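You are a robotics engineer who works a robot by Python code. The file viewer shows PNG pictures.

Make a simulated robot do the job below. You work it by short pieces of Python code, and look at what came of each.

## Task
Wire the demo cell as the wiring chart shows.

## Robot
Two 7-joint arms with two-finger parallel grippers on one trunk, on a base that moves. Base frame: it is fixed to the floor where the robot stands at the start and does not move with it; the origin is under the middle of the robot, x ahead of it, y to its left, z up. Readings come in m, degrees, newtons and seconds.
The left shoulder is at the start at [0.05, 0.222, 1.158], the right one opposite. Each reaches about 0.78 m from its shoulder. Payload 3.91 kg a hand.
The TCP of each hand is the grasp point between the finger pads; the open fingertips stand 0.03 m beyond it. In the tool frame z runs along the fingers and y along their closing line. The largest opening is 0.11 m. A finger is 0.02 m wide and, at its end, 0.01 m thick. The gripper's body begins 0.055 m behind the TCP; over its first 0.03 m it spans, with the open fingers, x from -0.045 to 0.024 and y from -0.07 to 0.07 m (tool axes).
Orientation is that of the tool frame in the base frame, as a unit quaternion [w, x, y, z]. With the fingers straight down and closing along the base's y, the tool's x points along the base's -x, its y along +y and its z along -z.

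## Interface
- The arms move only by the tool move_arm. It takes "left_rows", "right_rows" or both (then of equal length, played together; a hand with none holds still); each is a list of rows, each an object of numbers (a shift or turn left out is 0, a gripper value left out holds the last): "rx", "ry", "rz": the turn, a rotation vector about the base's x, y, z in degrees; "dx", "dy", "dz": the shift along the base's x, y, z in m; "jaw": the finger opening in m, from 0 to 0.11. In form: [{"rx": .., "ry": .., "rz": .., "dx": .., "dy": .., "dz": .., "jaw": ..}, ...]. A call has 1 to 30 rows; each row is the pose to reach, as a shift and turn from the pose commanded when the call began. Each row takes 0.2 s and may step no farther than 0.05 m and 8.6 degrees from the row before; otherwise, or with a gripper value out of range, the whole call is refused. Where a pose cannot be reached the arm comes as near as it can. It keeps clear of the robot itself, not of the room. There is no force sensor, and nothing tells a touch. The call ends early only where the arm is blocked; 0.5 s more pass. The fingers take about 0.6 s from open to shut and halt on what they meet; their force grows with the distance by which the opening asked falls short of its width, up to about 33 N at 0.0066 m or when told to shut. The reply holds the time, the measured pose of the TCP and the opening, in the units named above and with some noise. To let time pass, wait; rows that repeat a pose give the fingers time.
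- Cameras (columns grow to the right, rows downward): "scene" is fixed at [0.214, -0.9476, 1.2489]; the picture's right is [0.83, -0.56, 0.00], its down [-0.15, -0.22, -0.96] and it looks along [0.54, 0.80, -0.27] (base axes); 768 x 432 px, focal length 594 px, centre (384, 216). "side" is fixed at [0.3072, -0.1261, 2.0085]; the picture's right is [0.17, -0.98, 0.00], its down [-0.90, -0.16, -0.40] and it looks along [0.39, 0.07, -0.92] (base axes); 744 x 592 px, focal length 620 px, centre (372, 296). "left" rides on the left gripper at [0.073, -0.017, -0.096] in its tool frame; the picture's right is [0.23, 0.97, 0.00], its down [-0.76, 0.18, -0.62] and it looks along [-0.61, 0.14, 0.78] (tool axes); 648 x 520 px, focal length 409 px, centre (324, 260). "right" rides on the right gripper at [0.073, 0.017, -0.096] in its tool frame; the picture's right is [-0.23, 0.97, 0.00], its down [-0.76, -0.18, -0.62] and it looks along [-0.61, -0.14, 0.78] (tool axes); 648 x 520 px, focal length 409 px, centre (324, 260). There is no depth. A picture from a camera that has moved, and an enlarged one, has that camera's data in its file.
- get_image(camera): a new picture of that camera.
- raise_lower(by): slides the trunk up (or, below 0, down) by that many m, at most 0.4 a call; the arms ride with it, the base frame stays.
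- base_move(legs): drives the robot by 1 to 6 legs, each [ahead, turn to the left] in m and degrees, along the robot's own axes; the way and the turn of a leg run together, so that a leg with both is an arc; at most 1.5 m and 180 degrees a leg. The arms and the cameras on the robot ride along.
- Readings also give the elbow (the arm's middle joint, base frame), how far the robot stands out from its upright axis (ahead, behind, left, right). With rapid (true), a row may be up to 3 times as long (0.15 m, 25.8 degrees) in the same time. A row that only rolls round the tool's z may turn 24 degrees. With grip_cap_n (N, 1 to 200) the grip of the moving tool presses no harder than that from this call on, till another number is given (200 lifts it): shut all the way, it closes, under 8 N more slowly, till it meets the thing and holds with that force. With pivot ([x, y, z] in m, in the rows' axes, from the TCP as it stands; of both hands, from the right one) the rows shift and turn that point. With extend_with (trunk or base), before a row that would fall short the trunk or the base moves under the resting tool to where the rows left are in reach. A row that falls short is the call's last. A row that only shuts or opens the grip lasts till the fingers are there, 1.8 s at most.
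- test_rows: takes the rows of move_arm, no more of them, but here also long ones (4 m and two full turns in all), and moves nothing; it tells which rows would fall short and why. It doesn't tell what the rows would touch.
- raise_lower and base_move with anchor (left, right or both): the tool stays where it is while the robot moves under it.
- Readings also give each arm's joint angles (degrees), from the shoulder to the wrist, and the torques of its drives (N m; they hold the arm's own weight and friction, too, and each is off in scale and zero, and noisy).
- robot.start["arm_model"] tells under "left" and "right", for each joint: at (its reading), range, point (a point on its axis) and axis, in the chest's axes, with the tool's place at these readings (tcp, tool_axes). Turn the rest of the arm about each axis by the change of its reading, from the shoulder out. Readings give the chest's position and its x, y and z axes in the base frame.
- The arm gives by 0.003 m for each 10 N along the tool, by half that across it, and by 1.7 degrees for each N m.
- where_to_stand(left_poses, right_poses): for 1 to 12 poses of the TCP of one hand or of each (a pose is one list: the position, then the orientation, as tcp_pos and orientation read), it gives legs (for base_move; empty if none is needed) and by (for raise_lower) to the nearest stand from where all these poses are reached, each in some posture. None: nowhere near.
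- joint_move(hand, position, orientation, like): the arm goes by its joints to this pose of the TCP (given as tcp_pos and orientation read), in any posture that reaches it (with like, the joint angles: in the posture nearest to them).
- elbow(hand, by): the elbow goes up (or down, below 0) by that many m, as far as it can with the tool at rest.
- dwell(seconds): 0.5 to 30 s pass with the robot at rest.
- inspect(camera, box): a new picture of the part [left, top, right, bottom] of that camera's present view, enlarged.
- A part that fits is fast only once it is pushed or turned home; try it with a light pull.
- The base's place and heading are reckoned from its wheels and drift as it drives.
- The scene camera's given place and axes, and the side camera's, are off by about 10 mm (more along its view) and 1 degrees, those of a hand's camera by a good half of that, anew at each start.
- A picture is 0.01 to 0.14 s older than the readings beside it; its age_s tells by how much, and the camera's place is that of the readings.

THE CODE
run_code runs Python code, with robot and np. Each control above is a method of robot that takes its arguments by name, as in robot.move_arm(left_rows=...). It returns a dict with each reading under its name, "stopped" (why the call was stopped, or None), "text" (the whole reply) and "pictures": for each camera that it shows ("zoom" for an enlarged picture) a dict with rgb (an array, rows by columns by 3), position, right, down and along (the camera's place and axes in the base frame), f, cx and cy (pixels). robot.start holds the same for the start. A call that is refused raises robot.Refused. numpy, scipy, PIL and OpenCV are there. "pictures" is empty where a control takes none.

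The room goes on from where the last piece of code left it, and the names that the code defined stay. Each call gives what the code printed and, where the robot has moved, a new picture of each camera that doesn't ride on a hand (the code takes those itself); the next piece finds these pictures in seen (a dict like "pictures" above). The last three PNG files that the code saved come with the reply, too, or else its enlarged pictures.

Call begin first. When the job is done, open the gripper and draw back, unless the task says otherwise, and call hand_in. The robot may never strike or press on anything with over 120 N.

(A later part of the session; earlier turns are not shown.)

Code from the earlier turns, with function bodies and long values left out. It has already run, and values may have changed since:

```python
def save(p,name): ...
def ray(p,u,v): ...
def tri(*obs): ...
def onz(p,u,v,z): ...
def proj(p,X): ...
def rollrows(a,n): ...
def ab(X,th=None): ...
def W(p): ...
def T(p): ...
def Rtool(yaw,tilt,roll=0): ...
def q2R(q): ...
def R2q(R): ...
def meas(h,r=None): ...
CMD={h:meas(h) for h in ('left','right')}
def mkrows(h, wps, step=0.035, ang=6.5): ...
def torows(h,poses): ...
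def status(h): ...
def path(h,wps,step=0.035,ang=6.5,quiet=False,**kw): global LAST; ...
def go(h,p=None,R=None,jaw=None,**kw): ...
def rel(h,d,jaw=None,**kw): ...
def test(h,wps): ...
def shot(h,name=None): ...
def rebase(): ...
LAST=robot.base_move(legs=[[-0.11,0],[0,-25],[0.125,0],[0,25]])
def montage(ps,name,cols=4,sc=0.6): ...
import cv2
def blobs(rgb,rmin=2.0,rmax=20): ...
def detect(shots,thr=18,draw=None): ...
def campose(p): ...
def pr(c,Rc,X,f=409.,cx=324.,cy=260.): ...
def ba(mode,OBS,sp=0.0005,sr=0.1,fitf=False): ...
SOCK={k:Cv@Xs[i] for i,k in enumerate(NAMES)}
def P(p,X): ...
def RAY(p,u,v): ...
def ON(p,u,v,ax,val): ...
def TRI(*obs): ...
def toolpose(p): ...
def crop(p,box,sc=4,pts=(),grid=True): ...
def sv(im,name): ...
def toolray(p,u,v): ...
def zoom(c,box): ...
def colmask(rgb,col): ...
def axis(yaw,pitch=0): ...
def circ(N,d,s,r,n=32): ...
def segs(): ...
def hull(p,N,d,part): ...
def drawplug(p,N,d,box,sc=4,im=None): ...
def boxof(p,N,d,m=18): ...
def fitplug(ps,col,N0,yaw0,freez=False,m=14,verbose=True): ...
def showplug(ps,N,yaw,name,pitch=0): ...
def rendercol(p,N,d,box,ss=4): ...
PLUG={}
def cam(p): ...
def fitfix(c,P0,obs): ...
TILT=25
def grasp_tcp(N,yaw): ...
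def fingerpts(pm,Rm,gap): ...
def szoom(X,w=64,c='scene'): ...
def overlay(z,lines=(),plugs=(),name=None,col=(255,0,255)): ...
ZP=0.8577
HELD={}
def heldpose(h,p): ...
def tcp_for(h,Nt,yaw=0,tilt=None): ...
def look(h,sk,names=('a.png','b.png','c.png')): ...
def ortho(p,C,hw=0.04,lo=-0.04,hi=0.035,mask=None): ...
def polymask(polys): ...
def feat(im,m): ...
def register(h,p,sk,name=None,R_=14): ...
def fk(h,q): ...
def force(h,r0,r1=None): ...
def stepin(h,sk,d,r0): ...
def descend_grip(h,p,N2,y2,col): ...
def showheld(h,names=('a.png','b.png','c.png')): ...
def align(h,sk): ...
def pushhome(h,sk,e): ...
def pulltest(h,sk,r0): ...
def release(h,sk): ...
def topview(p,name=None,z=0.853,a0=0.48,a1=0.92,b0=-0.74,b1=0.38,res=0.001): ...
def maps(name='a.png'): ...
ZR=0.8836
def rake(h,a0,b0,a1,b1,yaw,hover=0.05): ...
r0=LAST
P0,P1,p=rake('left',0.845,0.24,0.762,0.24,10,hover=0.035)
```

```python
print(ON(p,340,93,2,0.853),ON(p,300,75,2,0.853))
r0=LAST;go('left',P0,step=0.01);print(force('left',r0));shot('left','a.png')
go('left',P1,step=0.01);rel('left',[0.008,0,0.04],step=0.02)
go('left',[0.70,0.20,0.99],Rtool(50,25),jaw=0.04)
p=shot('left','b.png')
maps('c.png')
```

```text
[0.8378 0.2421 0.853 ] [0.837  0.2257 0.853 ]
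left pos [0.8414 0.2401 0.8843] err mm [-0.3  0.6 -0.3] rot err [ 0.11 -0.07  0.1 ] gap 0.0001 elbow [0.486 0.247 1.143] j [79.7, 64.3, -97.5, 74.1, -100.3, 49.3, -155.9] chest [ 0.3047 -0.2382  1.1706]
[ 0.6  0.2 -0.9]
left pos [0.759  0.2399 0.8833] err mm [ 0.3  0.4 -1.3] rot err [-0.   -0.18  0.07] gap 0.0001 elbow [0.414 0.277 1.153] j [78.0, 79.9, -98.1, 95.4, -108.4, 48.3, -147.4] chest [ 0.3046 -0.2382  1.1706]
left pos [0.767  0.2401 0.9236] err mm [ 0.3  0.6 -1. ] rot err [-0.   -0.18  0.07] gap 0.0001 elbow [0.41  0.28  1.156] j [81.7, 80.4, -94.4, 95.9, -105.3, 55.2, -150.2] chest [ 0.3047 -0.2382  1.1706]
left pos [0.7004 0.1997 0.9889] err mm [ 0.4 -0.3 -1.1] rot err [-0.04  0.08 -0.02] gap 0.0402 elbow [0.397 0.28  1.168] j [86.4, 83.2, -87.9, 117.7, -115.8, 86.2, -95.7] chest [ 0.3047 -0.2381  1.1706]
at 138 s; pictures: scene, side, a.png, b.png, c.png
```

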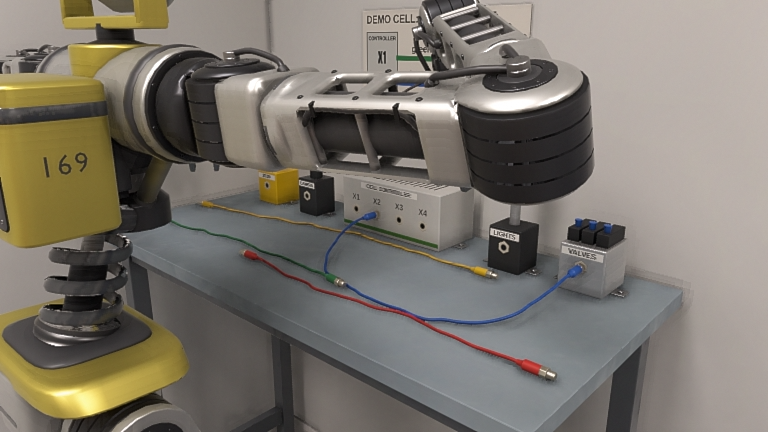

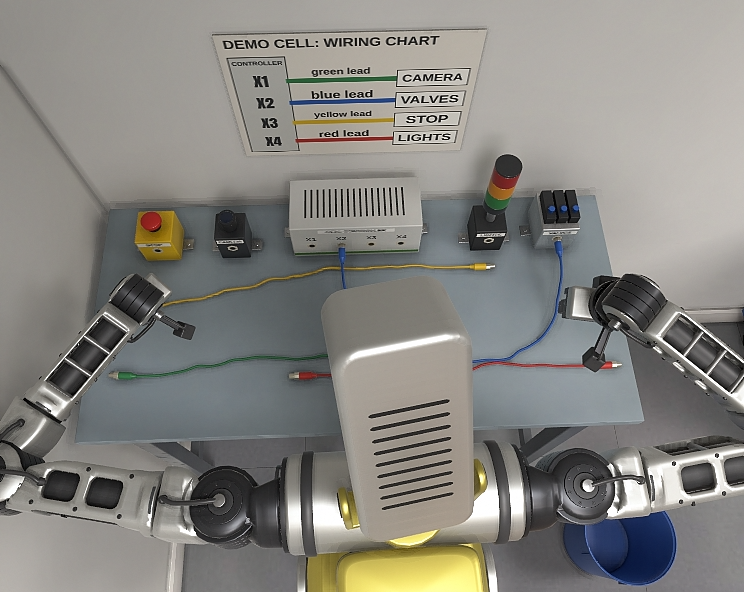

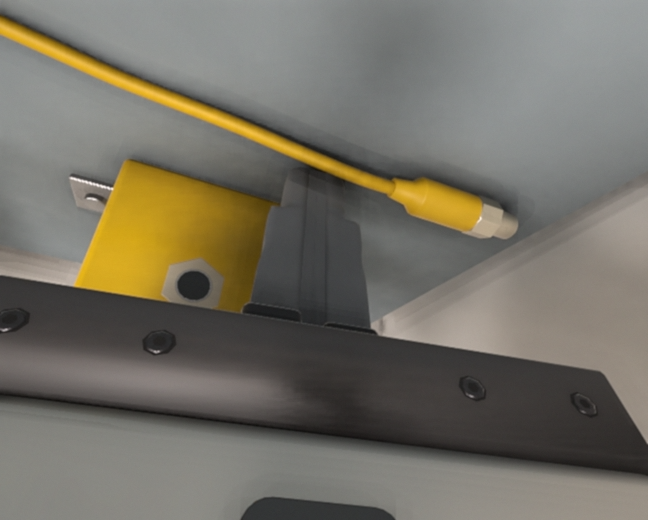

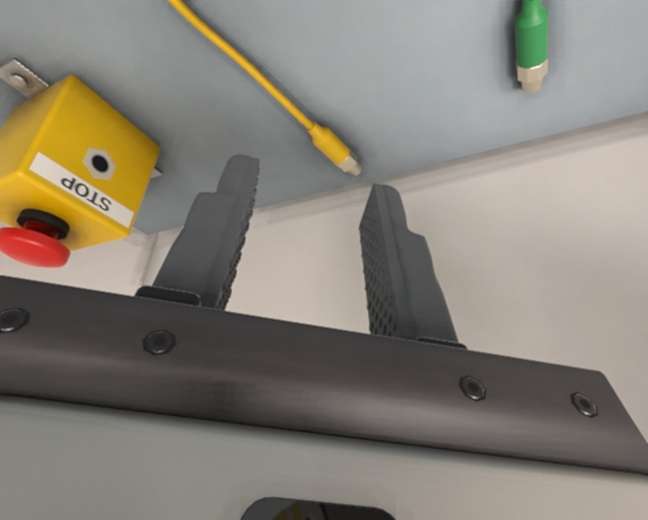

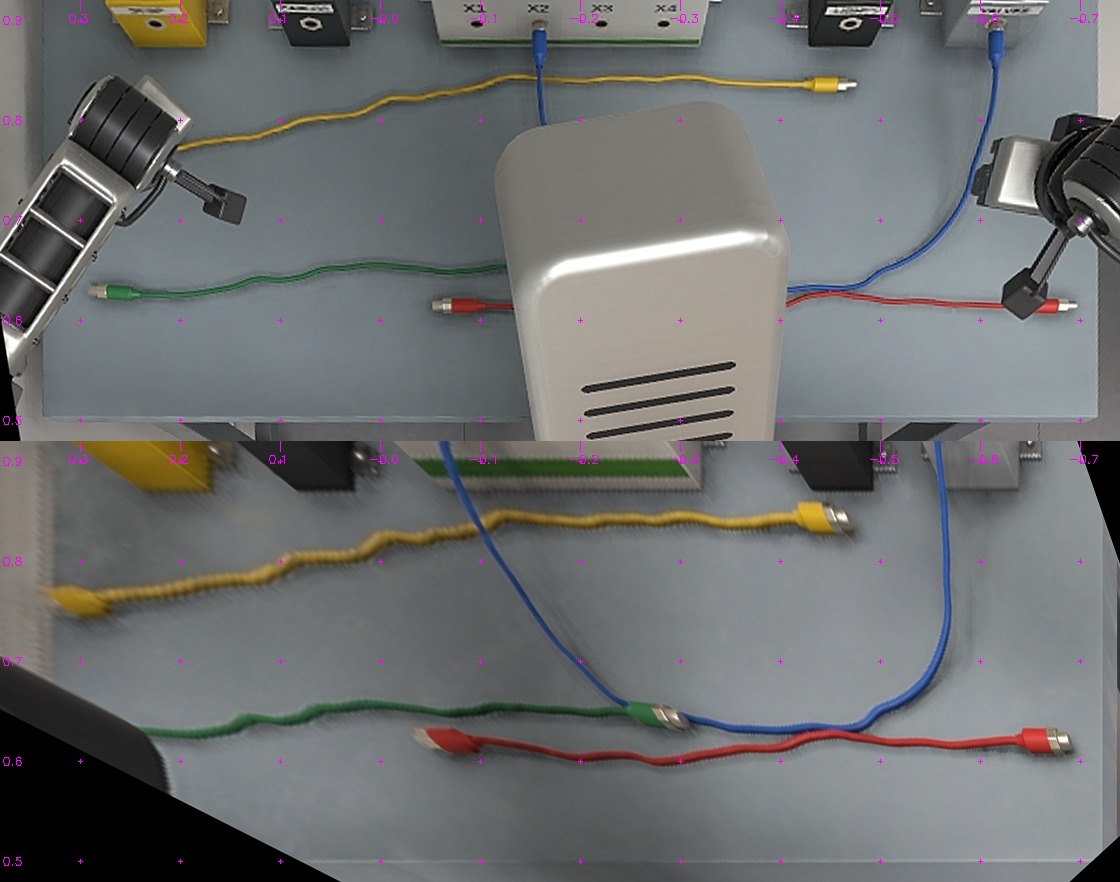

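```python
N=ON(p,353,166,2,ZP);Nb=ON(p,313,127,2,ZP);yw=np.degrees(np.arctan2(*(N-Nb)[[1,0]]))
N,yw=fitplug([p],'yellow',N,yw)
PLUG['greenL']=fitplug([p],'green',ON(p,532,78,2,ZP),90)
def hover(h,N,yw,col,via=0.09,jaw=0.04):
    G=grasp_tcp(N,yw);R=Rtool(yw,TILT)
    test(h,[(G+[0,0,via],R),(G,R)])
    path(h,[(G+[0,0,via],R,jaw),(G+[0,0,0.035],None,jaw)])
    p=shot(h,'a.png');N2,y2=fitplug([p],col,[N[0],N[1],ZP],yw);showplug([p],N2,y2,'b.png');return p,N2,y2
p,N2,y2=hover('left',N,yw,'yellow')
```

```text
yellow N [0.747  0.3067 0.8577] yaw 101.4 cost 36.1
green N [0.6272 0.2784 0.8577] yaw 85.8 cost 168.9
every row is in reach
left pos [0.7546 0.2782 0.9166] err mm [ 1.4  2.5 -1.7] rot err [ 0.02 -0.13  0.  ] gap 0.0402 elbow [0.493 0.248 1.151] j [80.6, 63.5, -92.8, 78.3, -114.4, 89.4, -62.2] chest [ 0.3042 -0.2376  1.1738]
yellow N [0.7485 0.3059 0.8577] yaw 100.1 cost 7.5
at 141 s; pictures: scene, side, a.png, b.png
```

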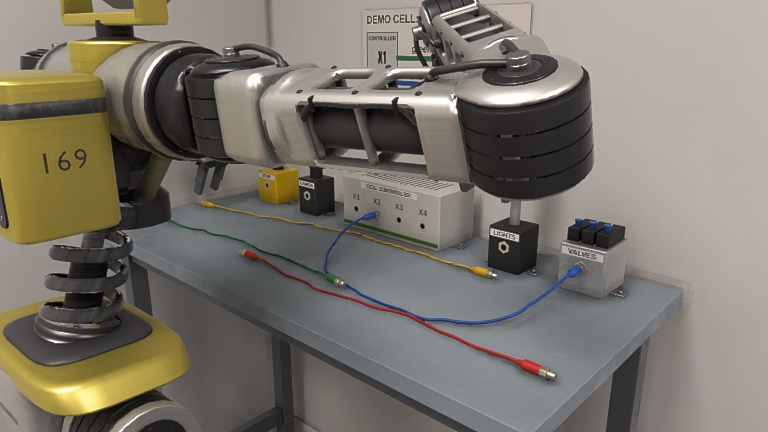

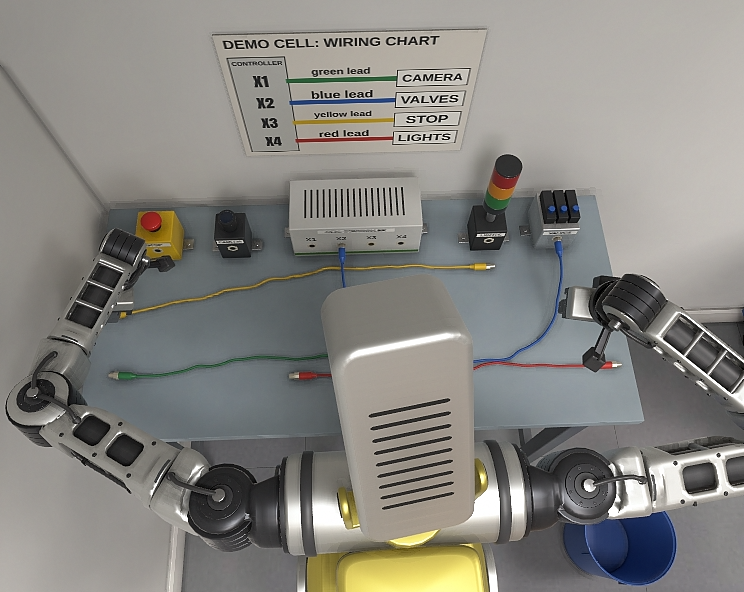

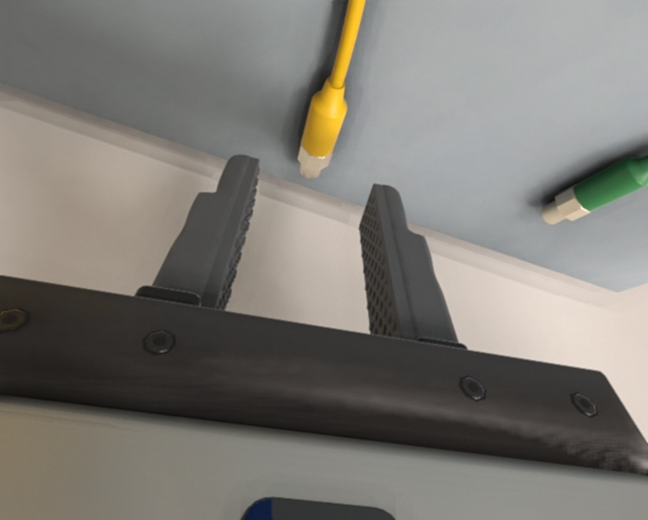

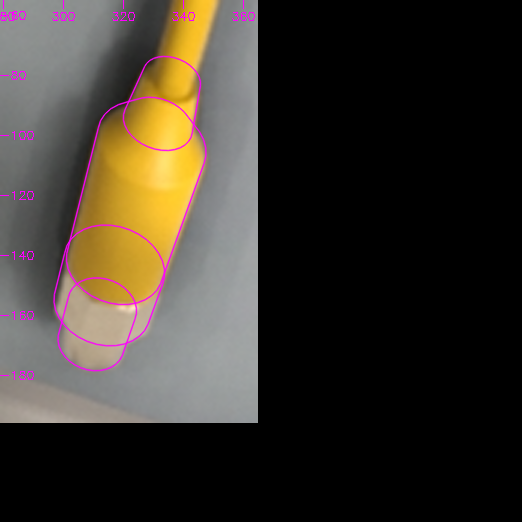

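```python
descend_grip('left',p,N2,y2,'yellow')
rel('left',[0,-0.008,0.04],step=0.012)
p=showheld('left')
sk='STOP'
wps=[tcp_for('left',[0.77,0.26,0.90],60),tcp_for('left',[0.80,0.22,0.897],20),tcp_for('left',SOCK[sk]+[-0.04,0,0]),tcp_for('left',SOCK[sk]+[0.01,0,0])]
test('left',wps)
```

```text
left pos [0.7529 0.2745 0.8831] err mm [-0.4  0.2 -1.2] rot err [ 0.03 -0.12  0.12] gap 0.0402 elbow [0.496 0.242 1.142] j [80.8, 62.5, -98.8, 77.6, -113.4, 83.9, -60.8] chest [ 0.3039 -0.2375  1.1684]
F [-0.1  0.5 -0.6] tcp-G [-1.3162 -0.4869 -1.4834]
yellow N [0.7487 0.3042 0.8577] yaw 100.5 cost 6.4
left pos [0.7527 0.2746 0.8831] err mm [-0.5  0.3 -1.2] rot err [ 0.03 -0.12  0.12] gap 0.0123 elbow [0.496 0.242 1.142] j [80.8, 62.5, -98.7, 77.6, -113.4, 83.9, -60.7] chest [ 0.3039 -0.2376  1.1684]
held (array([-0.0172,  0.    ,  0.0346]), array([-0.9067,  0.    ,  0.4217]))
left pos [0.7546 0.2673 0.9228] err mm [ 1.3  1.  -1.5] rot err [-0.13 -0.28  0.1 ] gap 0.0123 elbow [0.492 0.247 1.154] j [85.0, 63.9, -96.8, 81.2, -112.7, 90.1, -61.3] chest [ 0.3039 -0.2376  1.1684]
every row is in reach
at 145 s; pictures: scene, side, a.png, b.png, c.png
```

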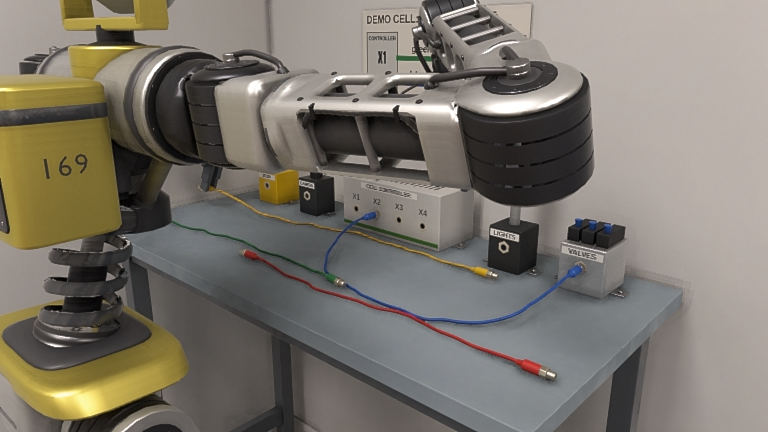

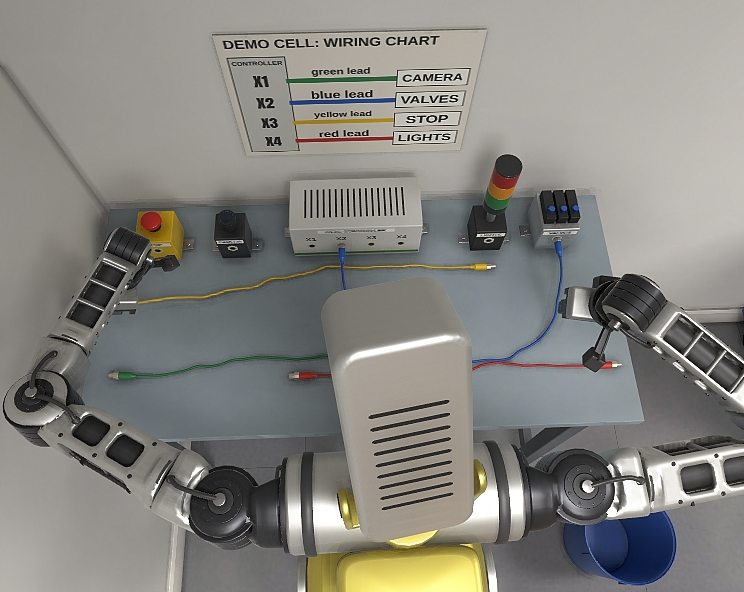

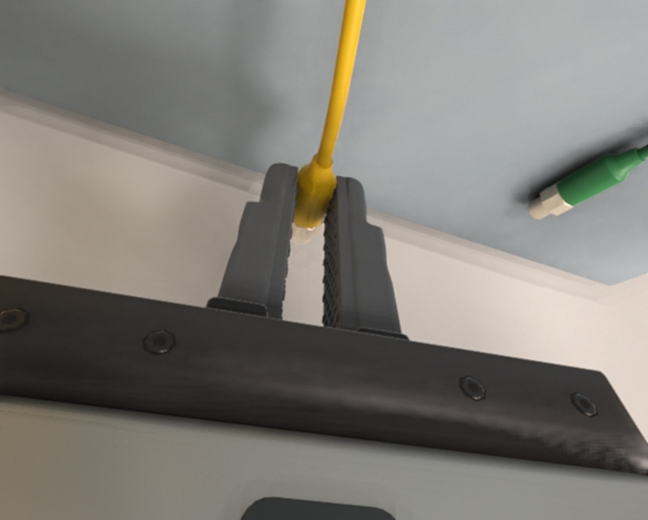

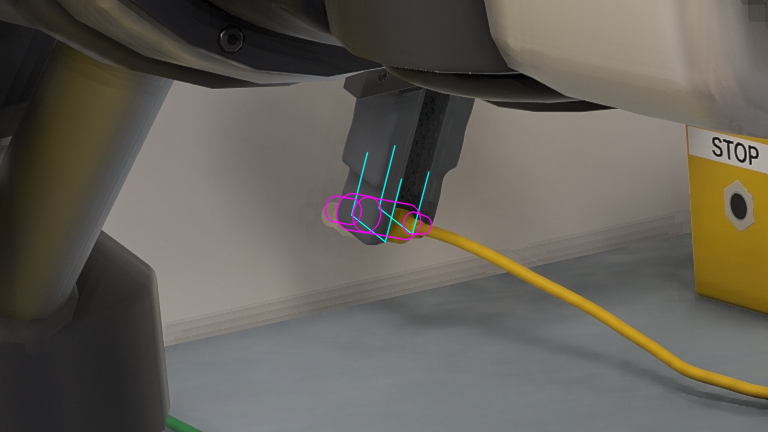

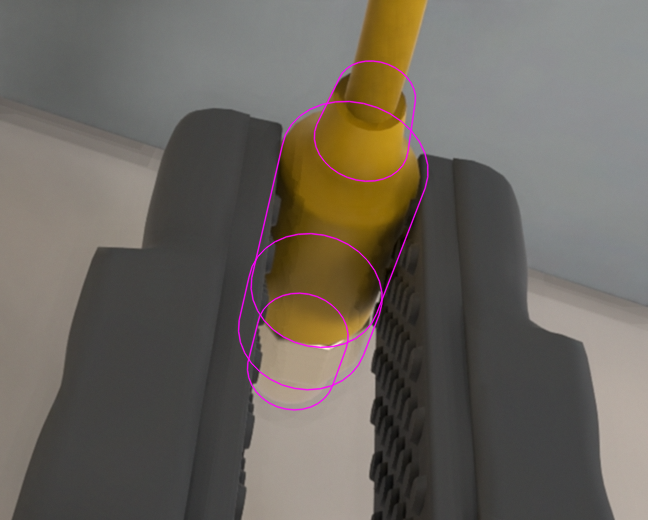

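```python
HELD['left']=(np.array([-0.0177,0,0.0356]),HELD['left'][1])
path('left',[tcp_for('left',[0.77,0.26,0.90],60)+(None,),tcp_for('left',[0.80,0.22,0.897],20)+(None,),tcp_for('left',SOCK[sk]+[-0.04,0,0])+(None,),tcp_for('left',SOCK[sk]+[-0.022,0,0])+(None,)],step=0.015,ang=5)
p,z,zz=look('left',sk)
register('left',p,sk)
```

```text
left pos [0.8213 0.2117 0.918 ] err mm [ 0.8  1.5 -1.6] rot err [-0.02  0.03 -0.02] gap 0.0123 elbow [0.465 0.26  1.158] j [84.0, 69.7, -97.5, 84.9, -98.4, 52.6, -162.6] chest [ 0.304  -0.2371  1.1724]
nut-socket mm [-21.0103   2.9828  -1.8504] axis [ 1.     -0.0007  0.0007]
ncc 0.90 off [ 0.    1.92 -0.17] nut-socket [-21.01   1.06  -1.68] tip [-11.01   1.06  -1.68]
at 150 s; pictures: scene, side, a.png, b.png, c.png
```

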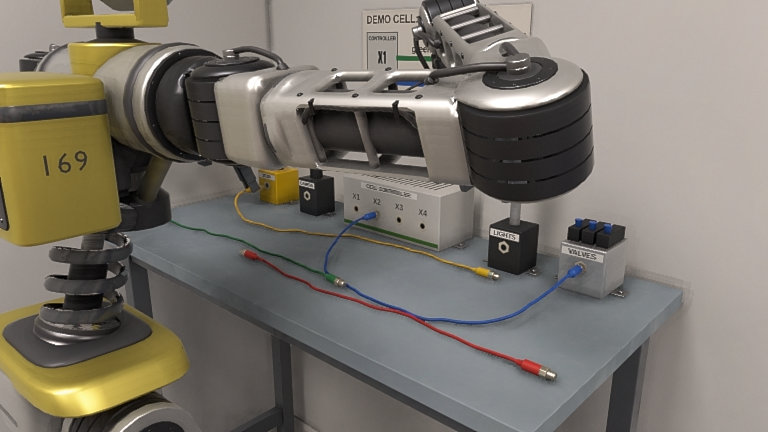

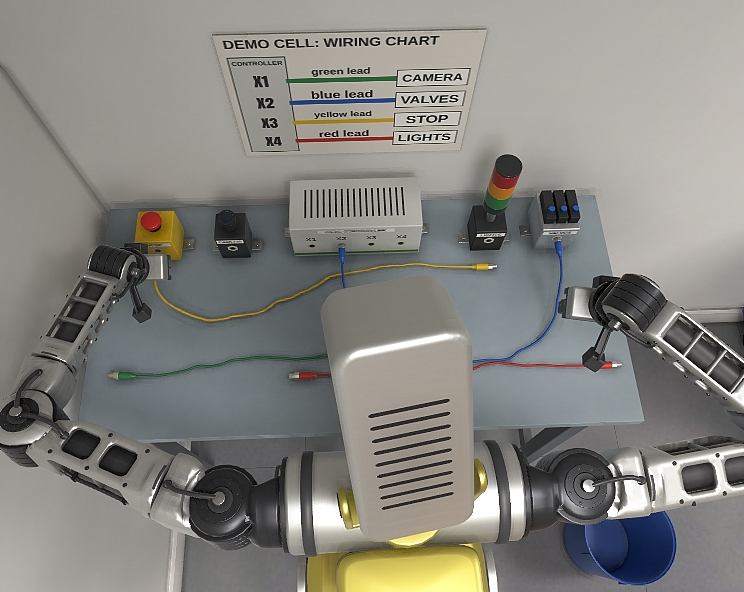

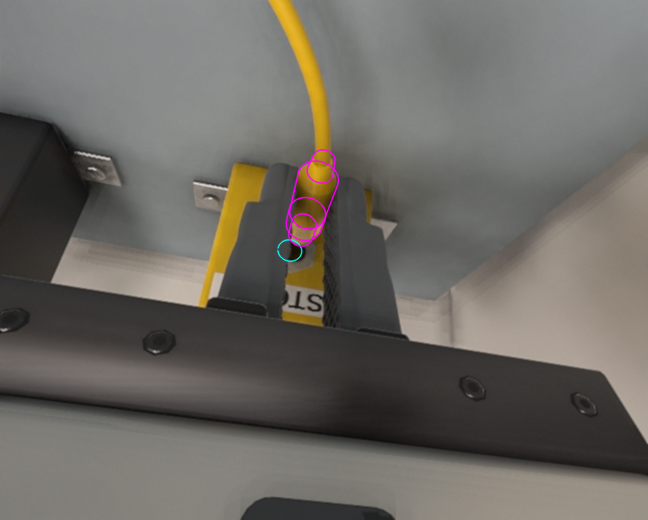

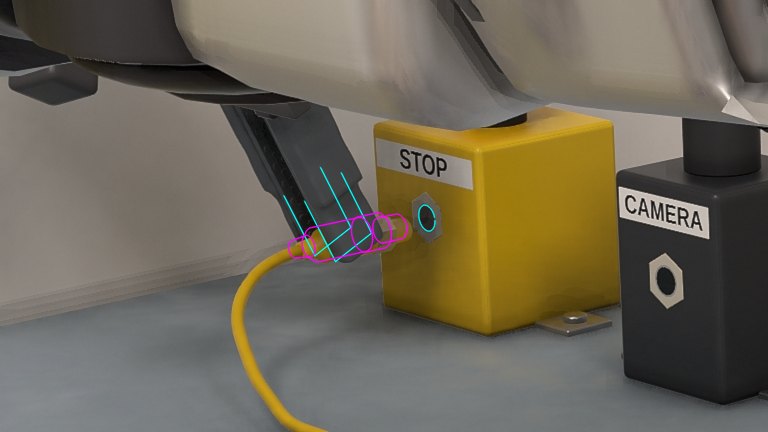

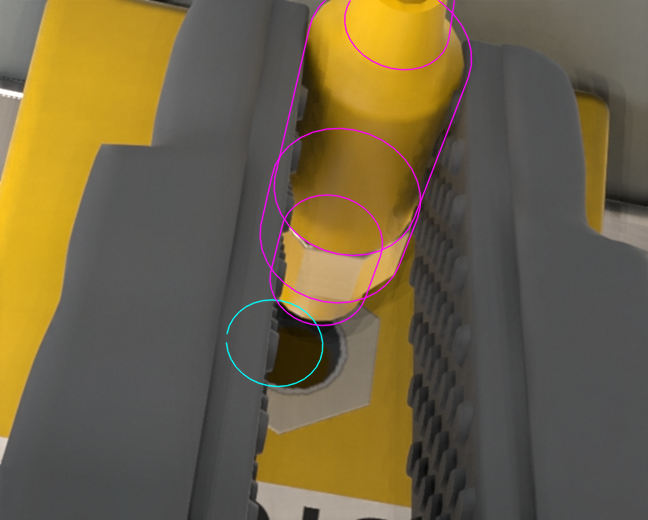

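```python
HELD['left']=(np.array([-0.0179,0,0.0360]),HELD['left'][1])
e=align('left',sk)
r0=pushhome('left',sk,e)
if r0 is not None and pulltest('left',sk,r0): release('left',sk)
else: look('left',sk)
```

```text
ncc 0.91 off [ 0.    1.92 -0.16] nut-socket [-20.66   1.07  -1.96] tip [-10.66   1.06  -1.96]
ncc 0.90 off [0.   0.86 0.64] nut-socket [-18.74  -0.67   0.68] tip [-8.74 -0.66  0.68]
ncc 0.93 off [ 0.   -0.3   0.09] nut-socket [-12.95  -0.24   0.42] tip [-2.95 -0.23  0.42]
cmd nut -10.2 give [-1.2 -0.  -2. ] rot [-0.11  0.13 -0.07] F [0.6 0.  0.1] gap 0.0123 ncc 0.92 off [ 0.   -0.1  -1.58] nut-socket [-12.11   0.05  -0.46] tip [-2.11  0.04 -0.47]
cmd nut -7.2 give [-3.9  0.4 -1.2] rot [0.02 0.34 0.02] F [5.5 0.8 0.4] gap 0.0123 ncc 0.93 off [ 0.    0.56 -0.31] nut-socket [-11.84   0.28  -0.5 ] tip [-1.84  0.28 -0.55]
cmd nut -4.2 give [-6.9  1.  -0.8] rot [-0.03  0.86 -0.03] F [12.4  1.5 -2. ] gap 0.0123 ncc 0.89 off [ 0.    1.36 -0.08] nut-socket [-12.34   0.37  -0.29] tip [-2.34  0.36 -0.43]
NOT ENTERING
left pos [0.8269 0.2112 0.9192] err mm [-0.9  1.3 -1.2] rot err [ 0.06 -0.09  0.11] gap 0.0123 elbow [0.47  0.26  1.156] j [83.8, 68.4, -96.9, 83.3, -98.1, 53.0, -162.9] chest [ 0.3044 -0.2371  1.1718]
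nut-socket mm [-14.3692   0.1015  -0.0427] axis [1.     0.0001 0.002 ]
at 154 s; pictures: scene, side, a.png, b.png, c.png
```

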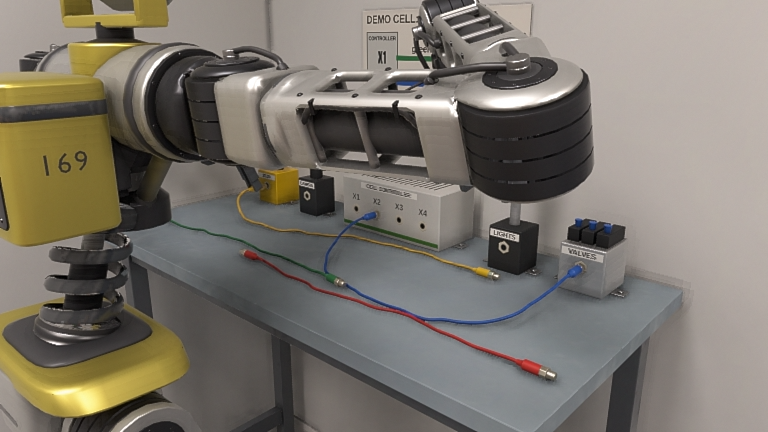

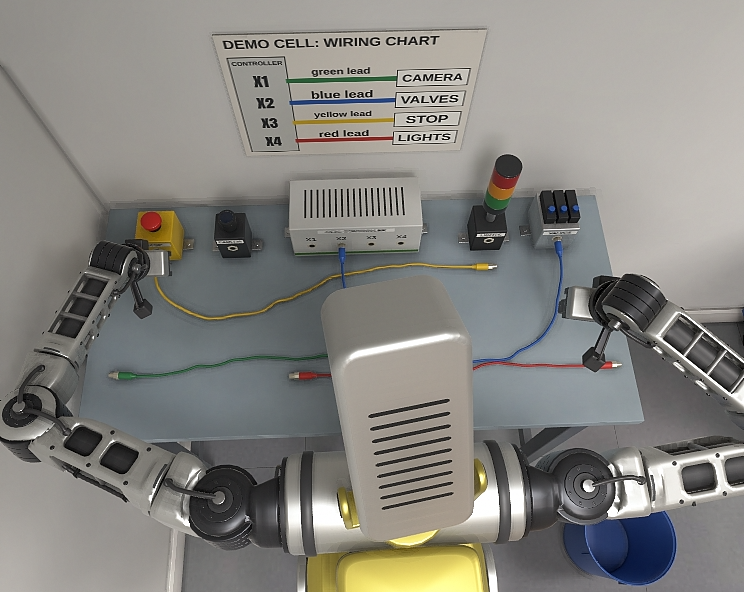

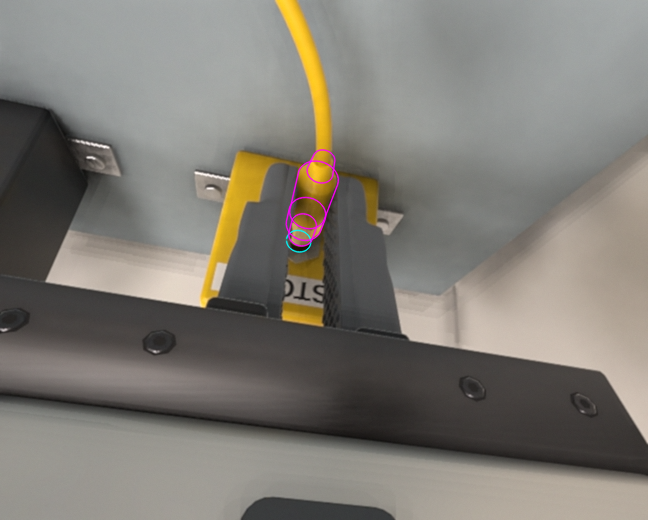

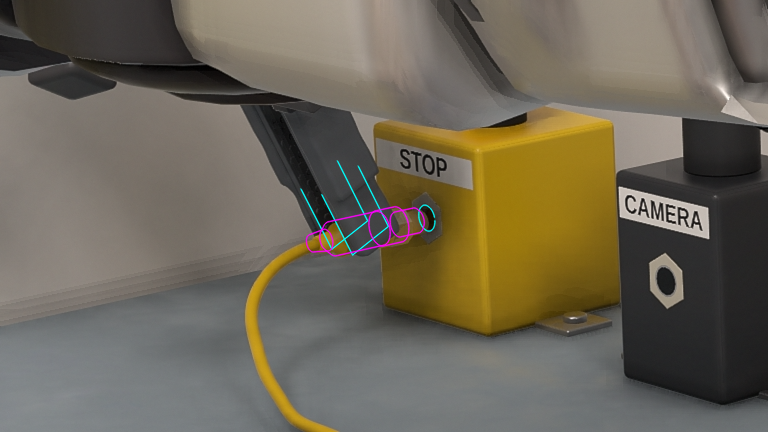

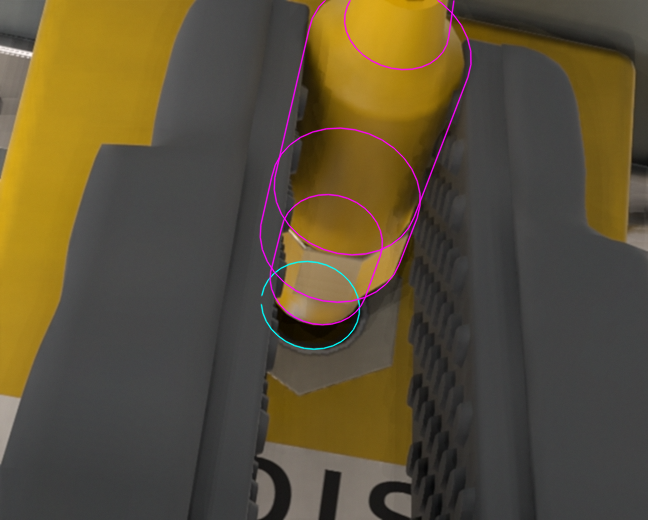

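```python
z=szoom(SOCK[sk]+[-0.01,0,0]);u,v=P(z,SOCK[sk]);
box=np.array([int(u)-75,int(v)-45,int(u)+35,int(v)+45])
im=crop(z,box,8,grid=False)
L=P(z,np.array([SOCK[sk]+[-0.03,0,0],SOCK[sk]]))
cv2.polylines(im,[np.round((L-box[:2])*8).astype(np.int32)],False,(0,255,255),1,cv2.LINE_AA)
im2=drawplug(z,SOCK[sk]+[-0.0125,0,0],np.array([1.,0,0]),box,8,im.copy())
sv(np.hstack([im,im2]),'a.png');register('left',shot('left'),sk)
```

```text
ncc 0.92 off [ 0.    0.12 -0.01] nut-socket [-14.37  -0.02  -0.04] tip [-4.37 -0.02 -0.02]
at 154 s; pictures: a.png
```

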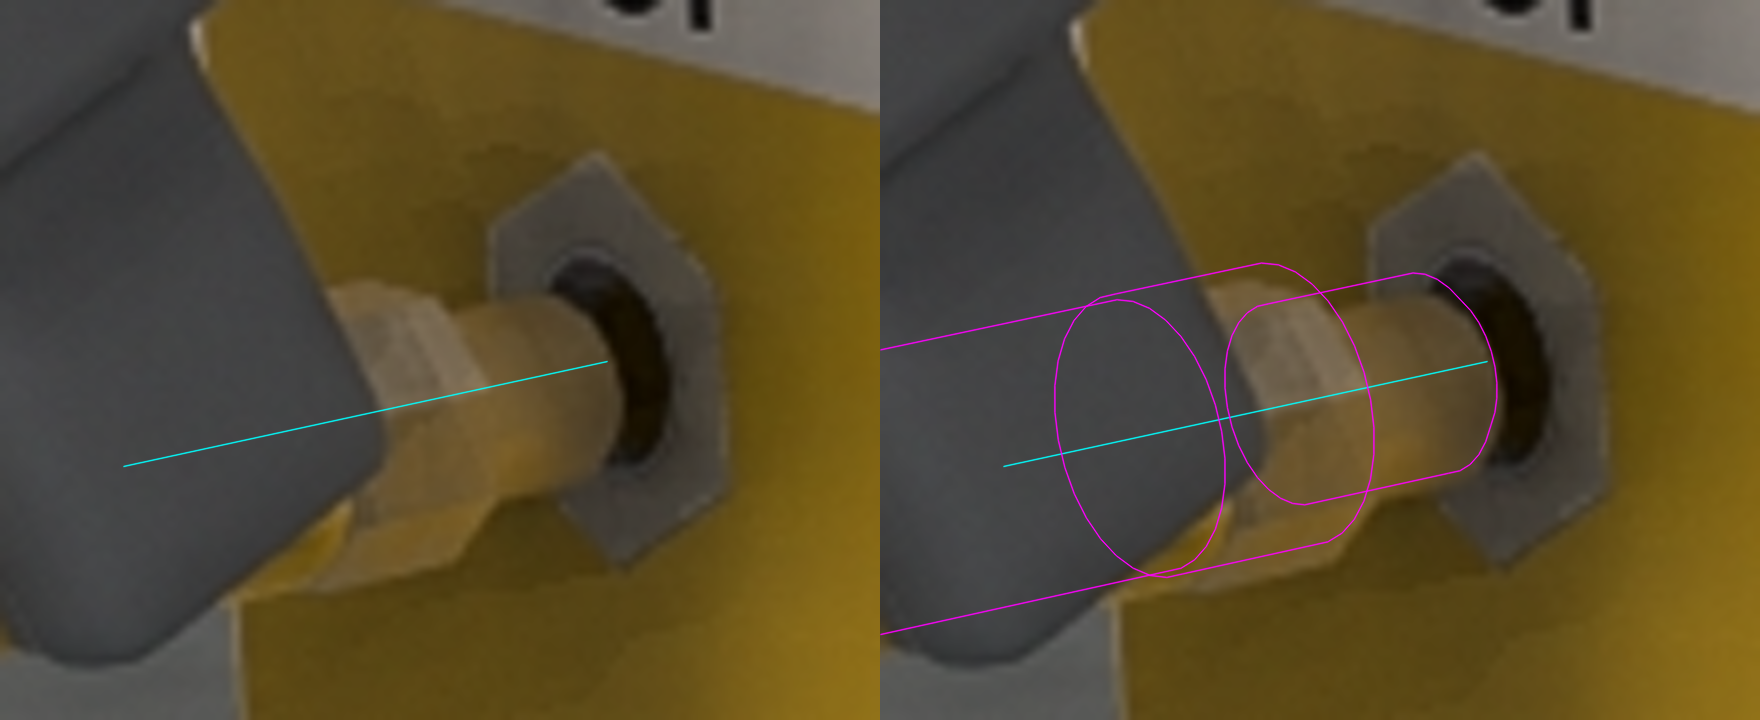

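```python
HELD['left']=(HELD['left'][0]+[-0.0013,0,0.0017],HELD['left'][1])
def zcheck(h,sk,name='a.png',depth=None):
    p=shot(h);e=register(h,p,sk);d=e[0]-0.01 if depth is None else depth
    z=szoom(SOCK[sk]+[-0.01,0,0]);u,v=P(z,SOCK[sk]);k=np.linalg.norm(P(z,SOCK[sk]+[0,0,0.001])-[u,v])
    box=np.array([int(u-48*k),int(v-16*k),int(u+12*k),int(v+22*k)]);sc=int(round(15/k))
    im=crop(z,box,sc,grid=False)
    im2=drawplug(z,SOCK[sk]+[d,0,0],np.array([1.,0,0]),box,sc,im.copy());print('px per mm',k*sc)
    sv(np.hstack([im,im2]),name);return e
rel('left',[-0.003,0,0.001],quiet=True)
e=register('left',shot('left'),sk)
rel('left',[0.001,-e[1],-e[2]*0.7],quiet=True)
e=zcheck('left',sk)
```

```text
ncc 0.93 off [ 0.   -0.62  0.5 ] nut-socket [-15.35  -0.1   -0.34] tip [-5.35 -0.11 -0.31]
ncc 0.93 off [ 0.   -0.22 -0.42] nut-socket [-15.17  -0.75  -0.21] tip [-5.17 -0.75 -0.21]
px per mm 14.260372591615312
at 155 s; pictures: scene, side, a.png
```

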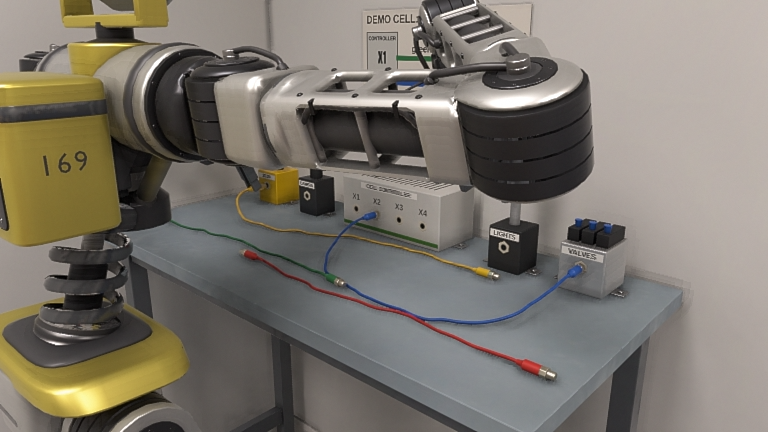

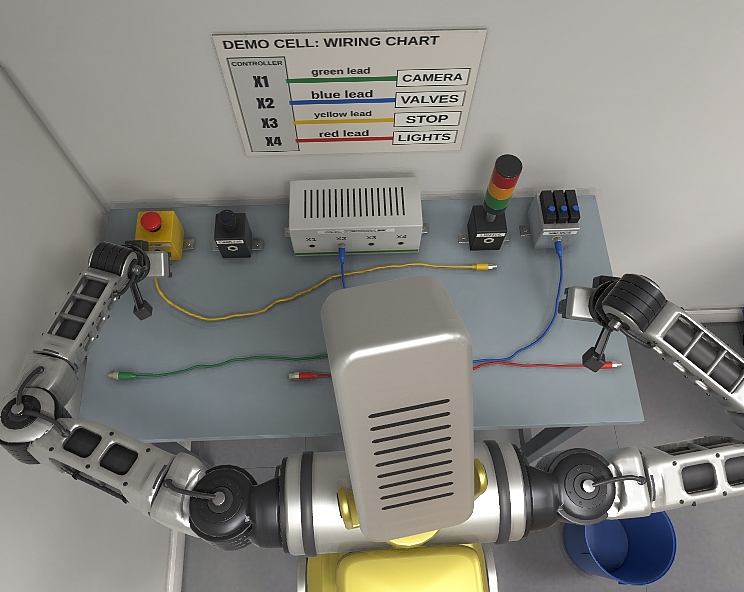

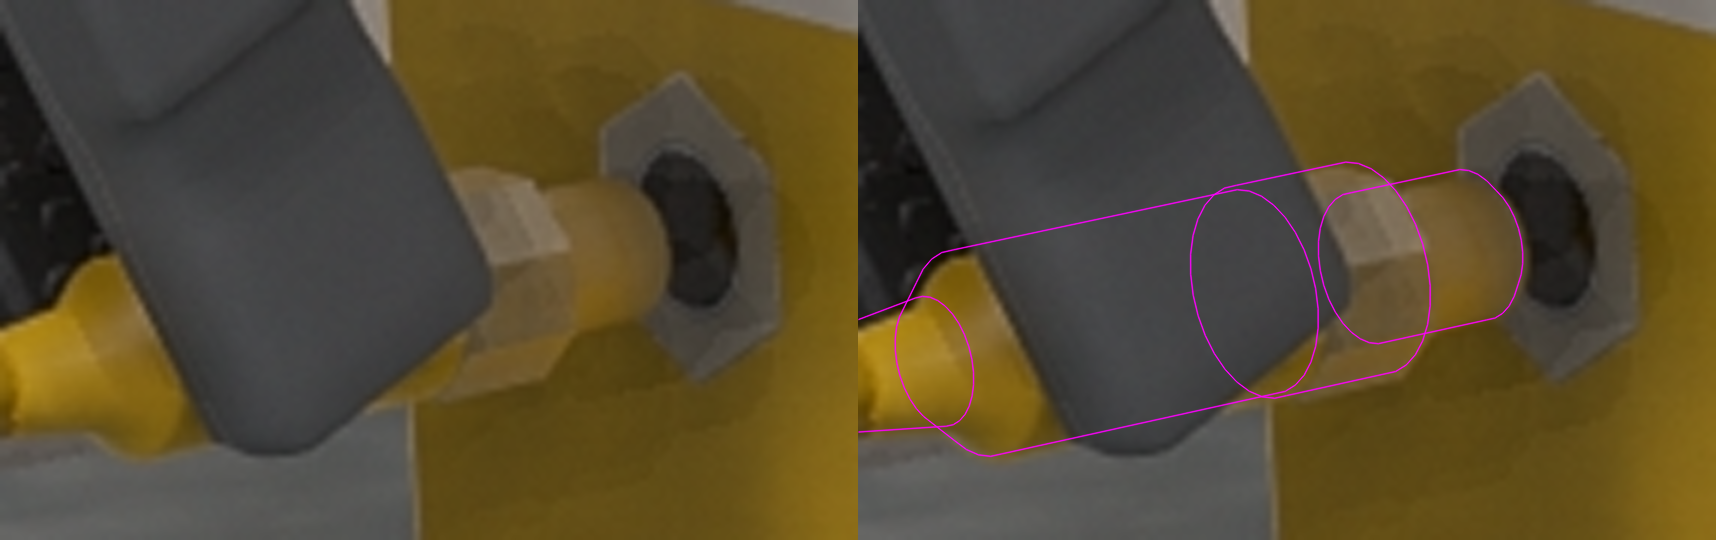

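```python
HELD['left']=(HELD['left'][0]+[0.0001,0,0.0002],HELD['left'][1])
rel('left',[0.0015,0.0004,0.0007],quiet=True);e=zcheck('left',sk,'c.png')
r0=pushhome('left',sk,e)
if r0 is not None and pulltest('left',sk,r0): release('left',sk)
else: zcheck('left',sk)
```

```text
ncc 0.93 off [ 0.   -0.27 -0.56] nut-socket [-13.96   0.96   0.42] tip [-3.96  0.99  0.43]
px per mm 14.260372591615312
cmd nut -9.9 give [-1.2  0.3 -0.7] rot [-0.03 -0.01 -0.02] F [ 0.3  0.3 -0.2] gap 0.0123 ncc 0.92 off [ 0.    0.49 -0.88] nut-socket [-11.26  -0.8    0.58] tip [-1.26 -0.81  0.59]
cmd nut -6.9 give [-1.8  0.2 -0.5] rot [ 0.01  0.13 -0.  ] F [0.7 0.1 2.3] gap 0.0123 ncc 0.92 off [ 0.   -0.1   0.87] nut-socket [-9.17  0.16 -0.29] tip [ 0.83  0.16 -0.3 ]
cmd nut -3.9 give [-3.4  2.  -1.9] rot [-0.08  0.39  0.  ] F [ 5.5 -0.1 -0.3] gap 0.0123 ncc 0.87 off [ 0.    1.35 -1.37] nut-socket [-7.72  0.04  0.02] tip [ 2.28  0.04 -0.04]
cmd nut -0.9 give [-3.5  0.3 -1.1] rot [-0.06  0.58  0.1 ] F [7.3 1.  1.4] gap 0.0123 ncc 0.91 off [ 0.    0.08 -0.15] nut-socket [-4.53  0.24 -0.7 ] tip [ 5.47  0.25 -0.79]
cmd nut 1.1 give [-4.8  0.9 -0.9] rot [-0.02  0.82  0.08] F [10.3  1.3  0.6] gap 0.0123 ncc 0.92 off [ 0.   -0.05  0.76] nut-socket [-4.41  0.17 -0.37] tip [ 5.58  0.18 -0.5 ]
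cmd nut 3.1 give [-5.2  1.  -0.4] rot [0.04 0.91 0.13] F [11.1  1.3 -0.1] gap 0.0123 ncc 0.91 off [0.   0.46 0.04] nut-socket [-2.76  0.11  0.06] tip [ 7.24  0.13 -0.09]
cmd nut 5.1 give [-4.4  0.4 -1.1] rot [0.   0.88 0.11] F [10.1  0.6  0.8] gap 0.0123 ncc 0.90 off [0.   0.22 0.03] nut-socket [ 0.04  0.2  -0.48] tip [10.04  0.22 -0.62]
cmd nut 7.1 give [-6.   0.4 -1.1] rot [-0.    0.88  0.12] F [13.2  1.  -0.7] gap 0.0123 ncc 0.90 off [0.   0.16 0.04] nut-socket [ 0.43  0.17 -0.47] tip [10.43  0.2  -0.62]
cmd nut 9.1 give [-8.1  0.6 -1.5] rot [-0.01  1.08  0.02] F [18.   2.5 -1.6] gap 0.0123 ncc 0.90 off [ 0.    0.46 -1.3 ] nut-socket [-0.03  0.2  -0.21] tip [ 9.96  0.2  -0.39]
cmd nut 1.0 give [-0.4  0.7 -1.4] rot [-0.09  0.43  0.1 ] F [5.1 0.8 0.7] gap 0.0123 ncc 0.88 off [ 0.    0.65 -0.31] nut-socket [-0.31  0.12 -0.16] tip [ 9.69  0.14 -0.22]
cmd nut -0.5 give [ 1.3  0.8 -1.2] rot [0.05 0.22 0.02] F [-1.  -0.7  3.7] gap 0.0123 ncc 0.87 off [0.   0.8  0.59] nut-socket [ 0.28  0.21 -0.4 ] tip [10.28  0.21 -0.43]
cmd nut -2.0 give [ 2.3  0.4 -0.9] rot [-0.07 -0.01  0.09] F [-4.5 -1.6  3.7] gap 0.0123 ncc 0.89 off [ 0.   -0.71  1.11] nut-socket [ 0.25  0.16 -0.4 ] tip [10.25  0.18 -0.39]
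cmd nut 2.0 give [-1.4  1.4 -1.4] rot [-0.03  0.32  0.1 ] F [1.7 0.2 3.1] gap 0.0123 ncc 0.85 off [ 0.    1.13 -0.1 ] nut-socket [ 0.67  0.27 -0.61] tip [10.67  0.29 -0.65]
holds True
left pos [0.7527 0.2093 1.0061] err mm [ 0.5 -0.4 -1. ] rot err [0.21 0.01 0.03] gap 0.0401 elbow [0.39  0.279 1.174] j [91.2, 84.2, -90.2, 103.8, -98.1, 67.4, -160.0] chest [ 0.3037 -0.2383  1.171 ]
at 166 s; pictures: scene, side, c.png, a.png, b.png
```

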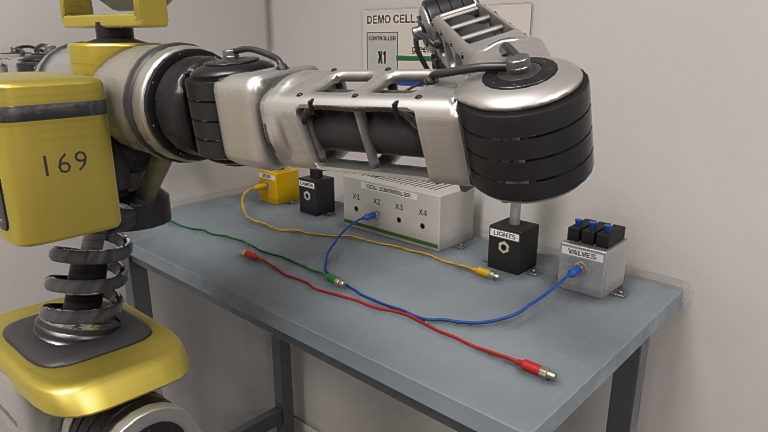

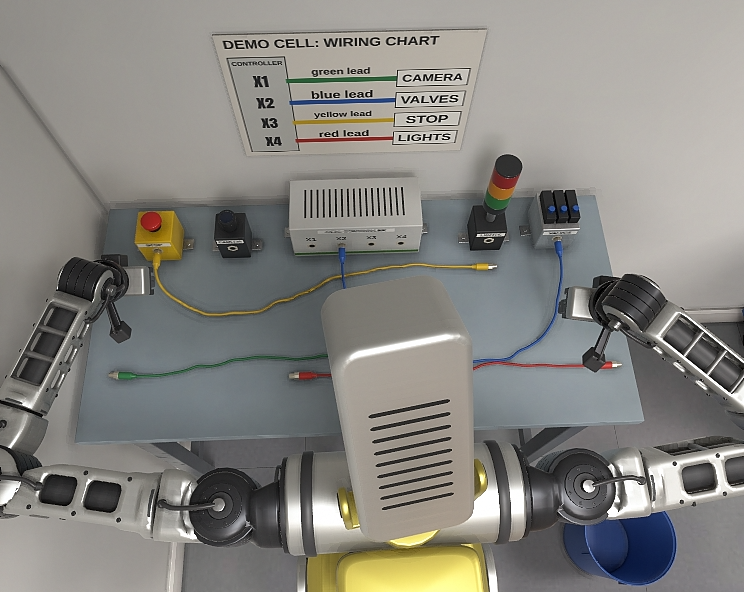

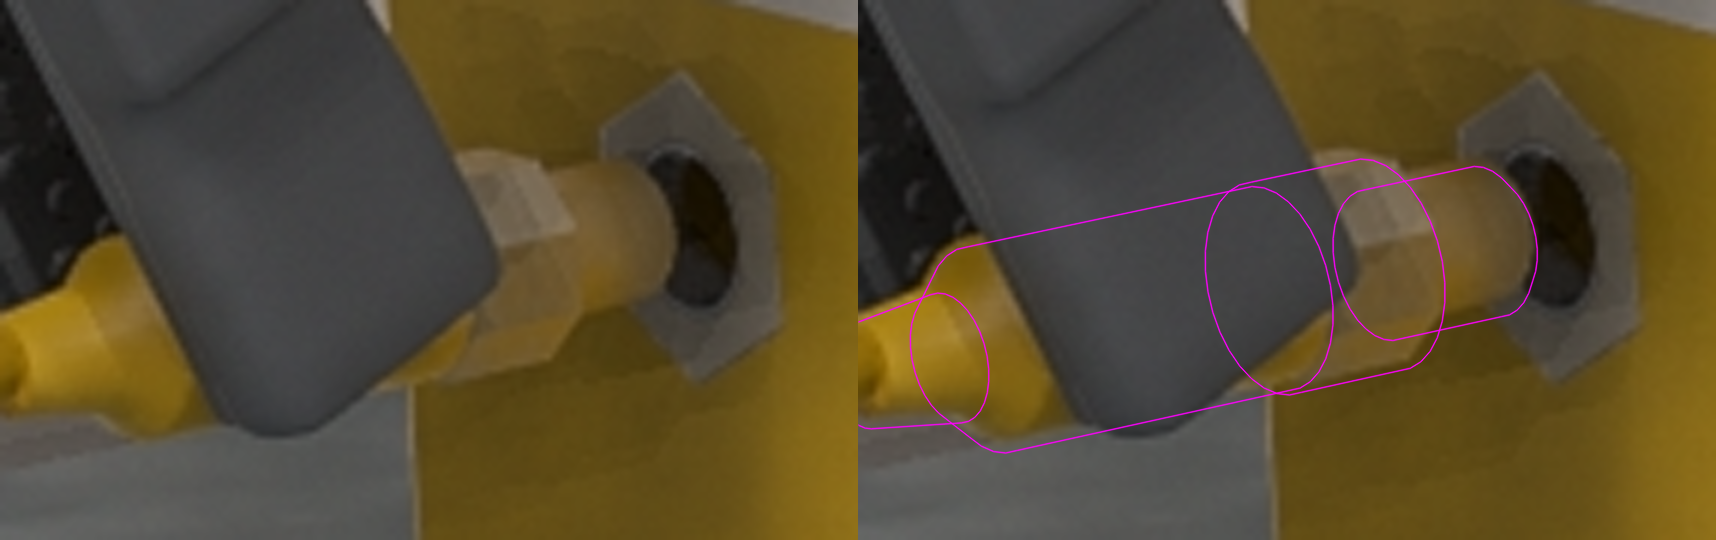

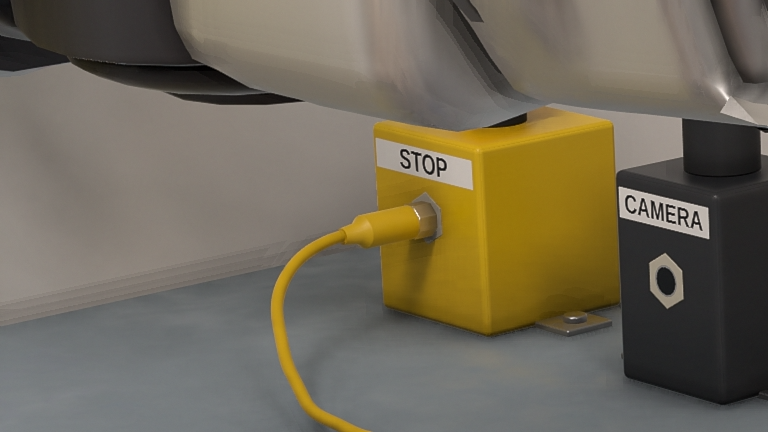

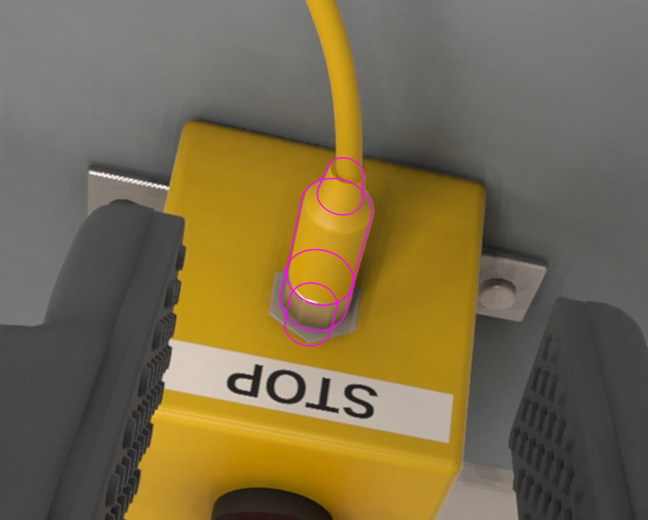

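```python
go('left',[0.66,0.10,1.07],Rtool(15,22))
maps('c.png')
go('right',[0.74,-0.40,1.02],Rtool(0,25),jaw=0.0)
P0,P1,p=rake('right',0.848,-0.385,0.748,-0.385,0,hover=0.035)
save(szoom([0.85,-0.385,0.90]),'a.png');topview(p,'b.png',a0=0.72,a1=0.92,b0=-0.55,b1=-0.25,res=0.0004);
```

```text
left pos [0.6584 0.0998 1.0699] err mm [-1.6 -0.2 -0.1] rot err [ 0.1   0.07 -0.02] gap 0.0401 elbow [0.392 0.281 1.183] j [98.2, 84.3, -80.6, 133.3, -96.9, 92.1, -118.4] chest [ 0.3037 -0.2381  1.171 ]
right pos [ 0.7404 -0.4018  1.0177] err mm [ 0.4 -1.8 -2.3] rot err [ 0.17  0.26 -0.23] gap 0.0001 elbow [ 0.568 -0.673  1.165] j [86.6, 51.0, -82.5, 124.6, -112.9, 88.4, -105.7] chest [ 0.3034 -0.2384  1.171 ]
every row is in reach
right pos [ 0.8428 -0.3836  0.9169] err mm [-1.6  1.4 -1.7] rot err [ 0.15  0.26 -0.12] gap 0.0001 elbow [ 0.604 -0.624  1.119] j [77.1, 38.3, -88.2, 96.5, -122.9, 73.1, -115.8] chest [ 0.3035 -0.2383  1.171 ]
at 171 s; pictures: scene, side, c.png, a.png, b.png
```

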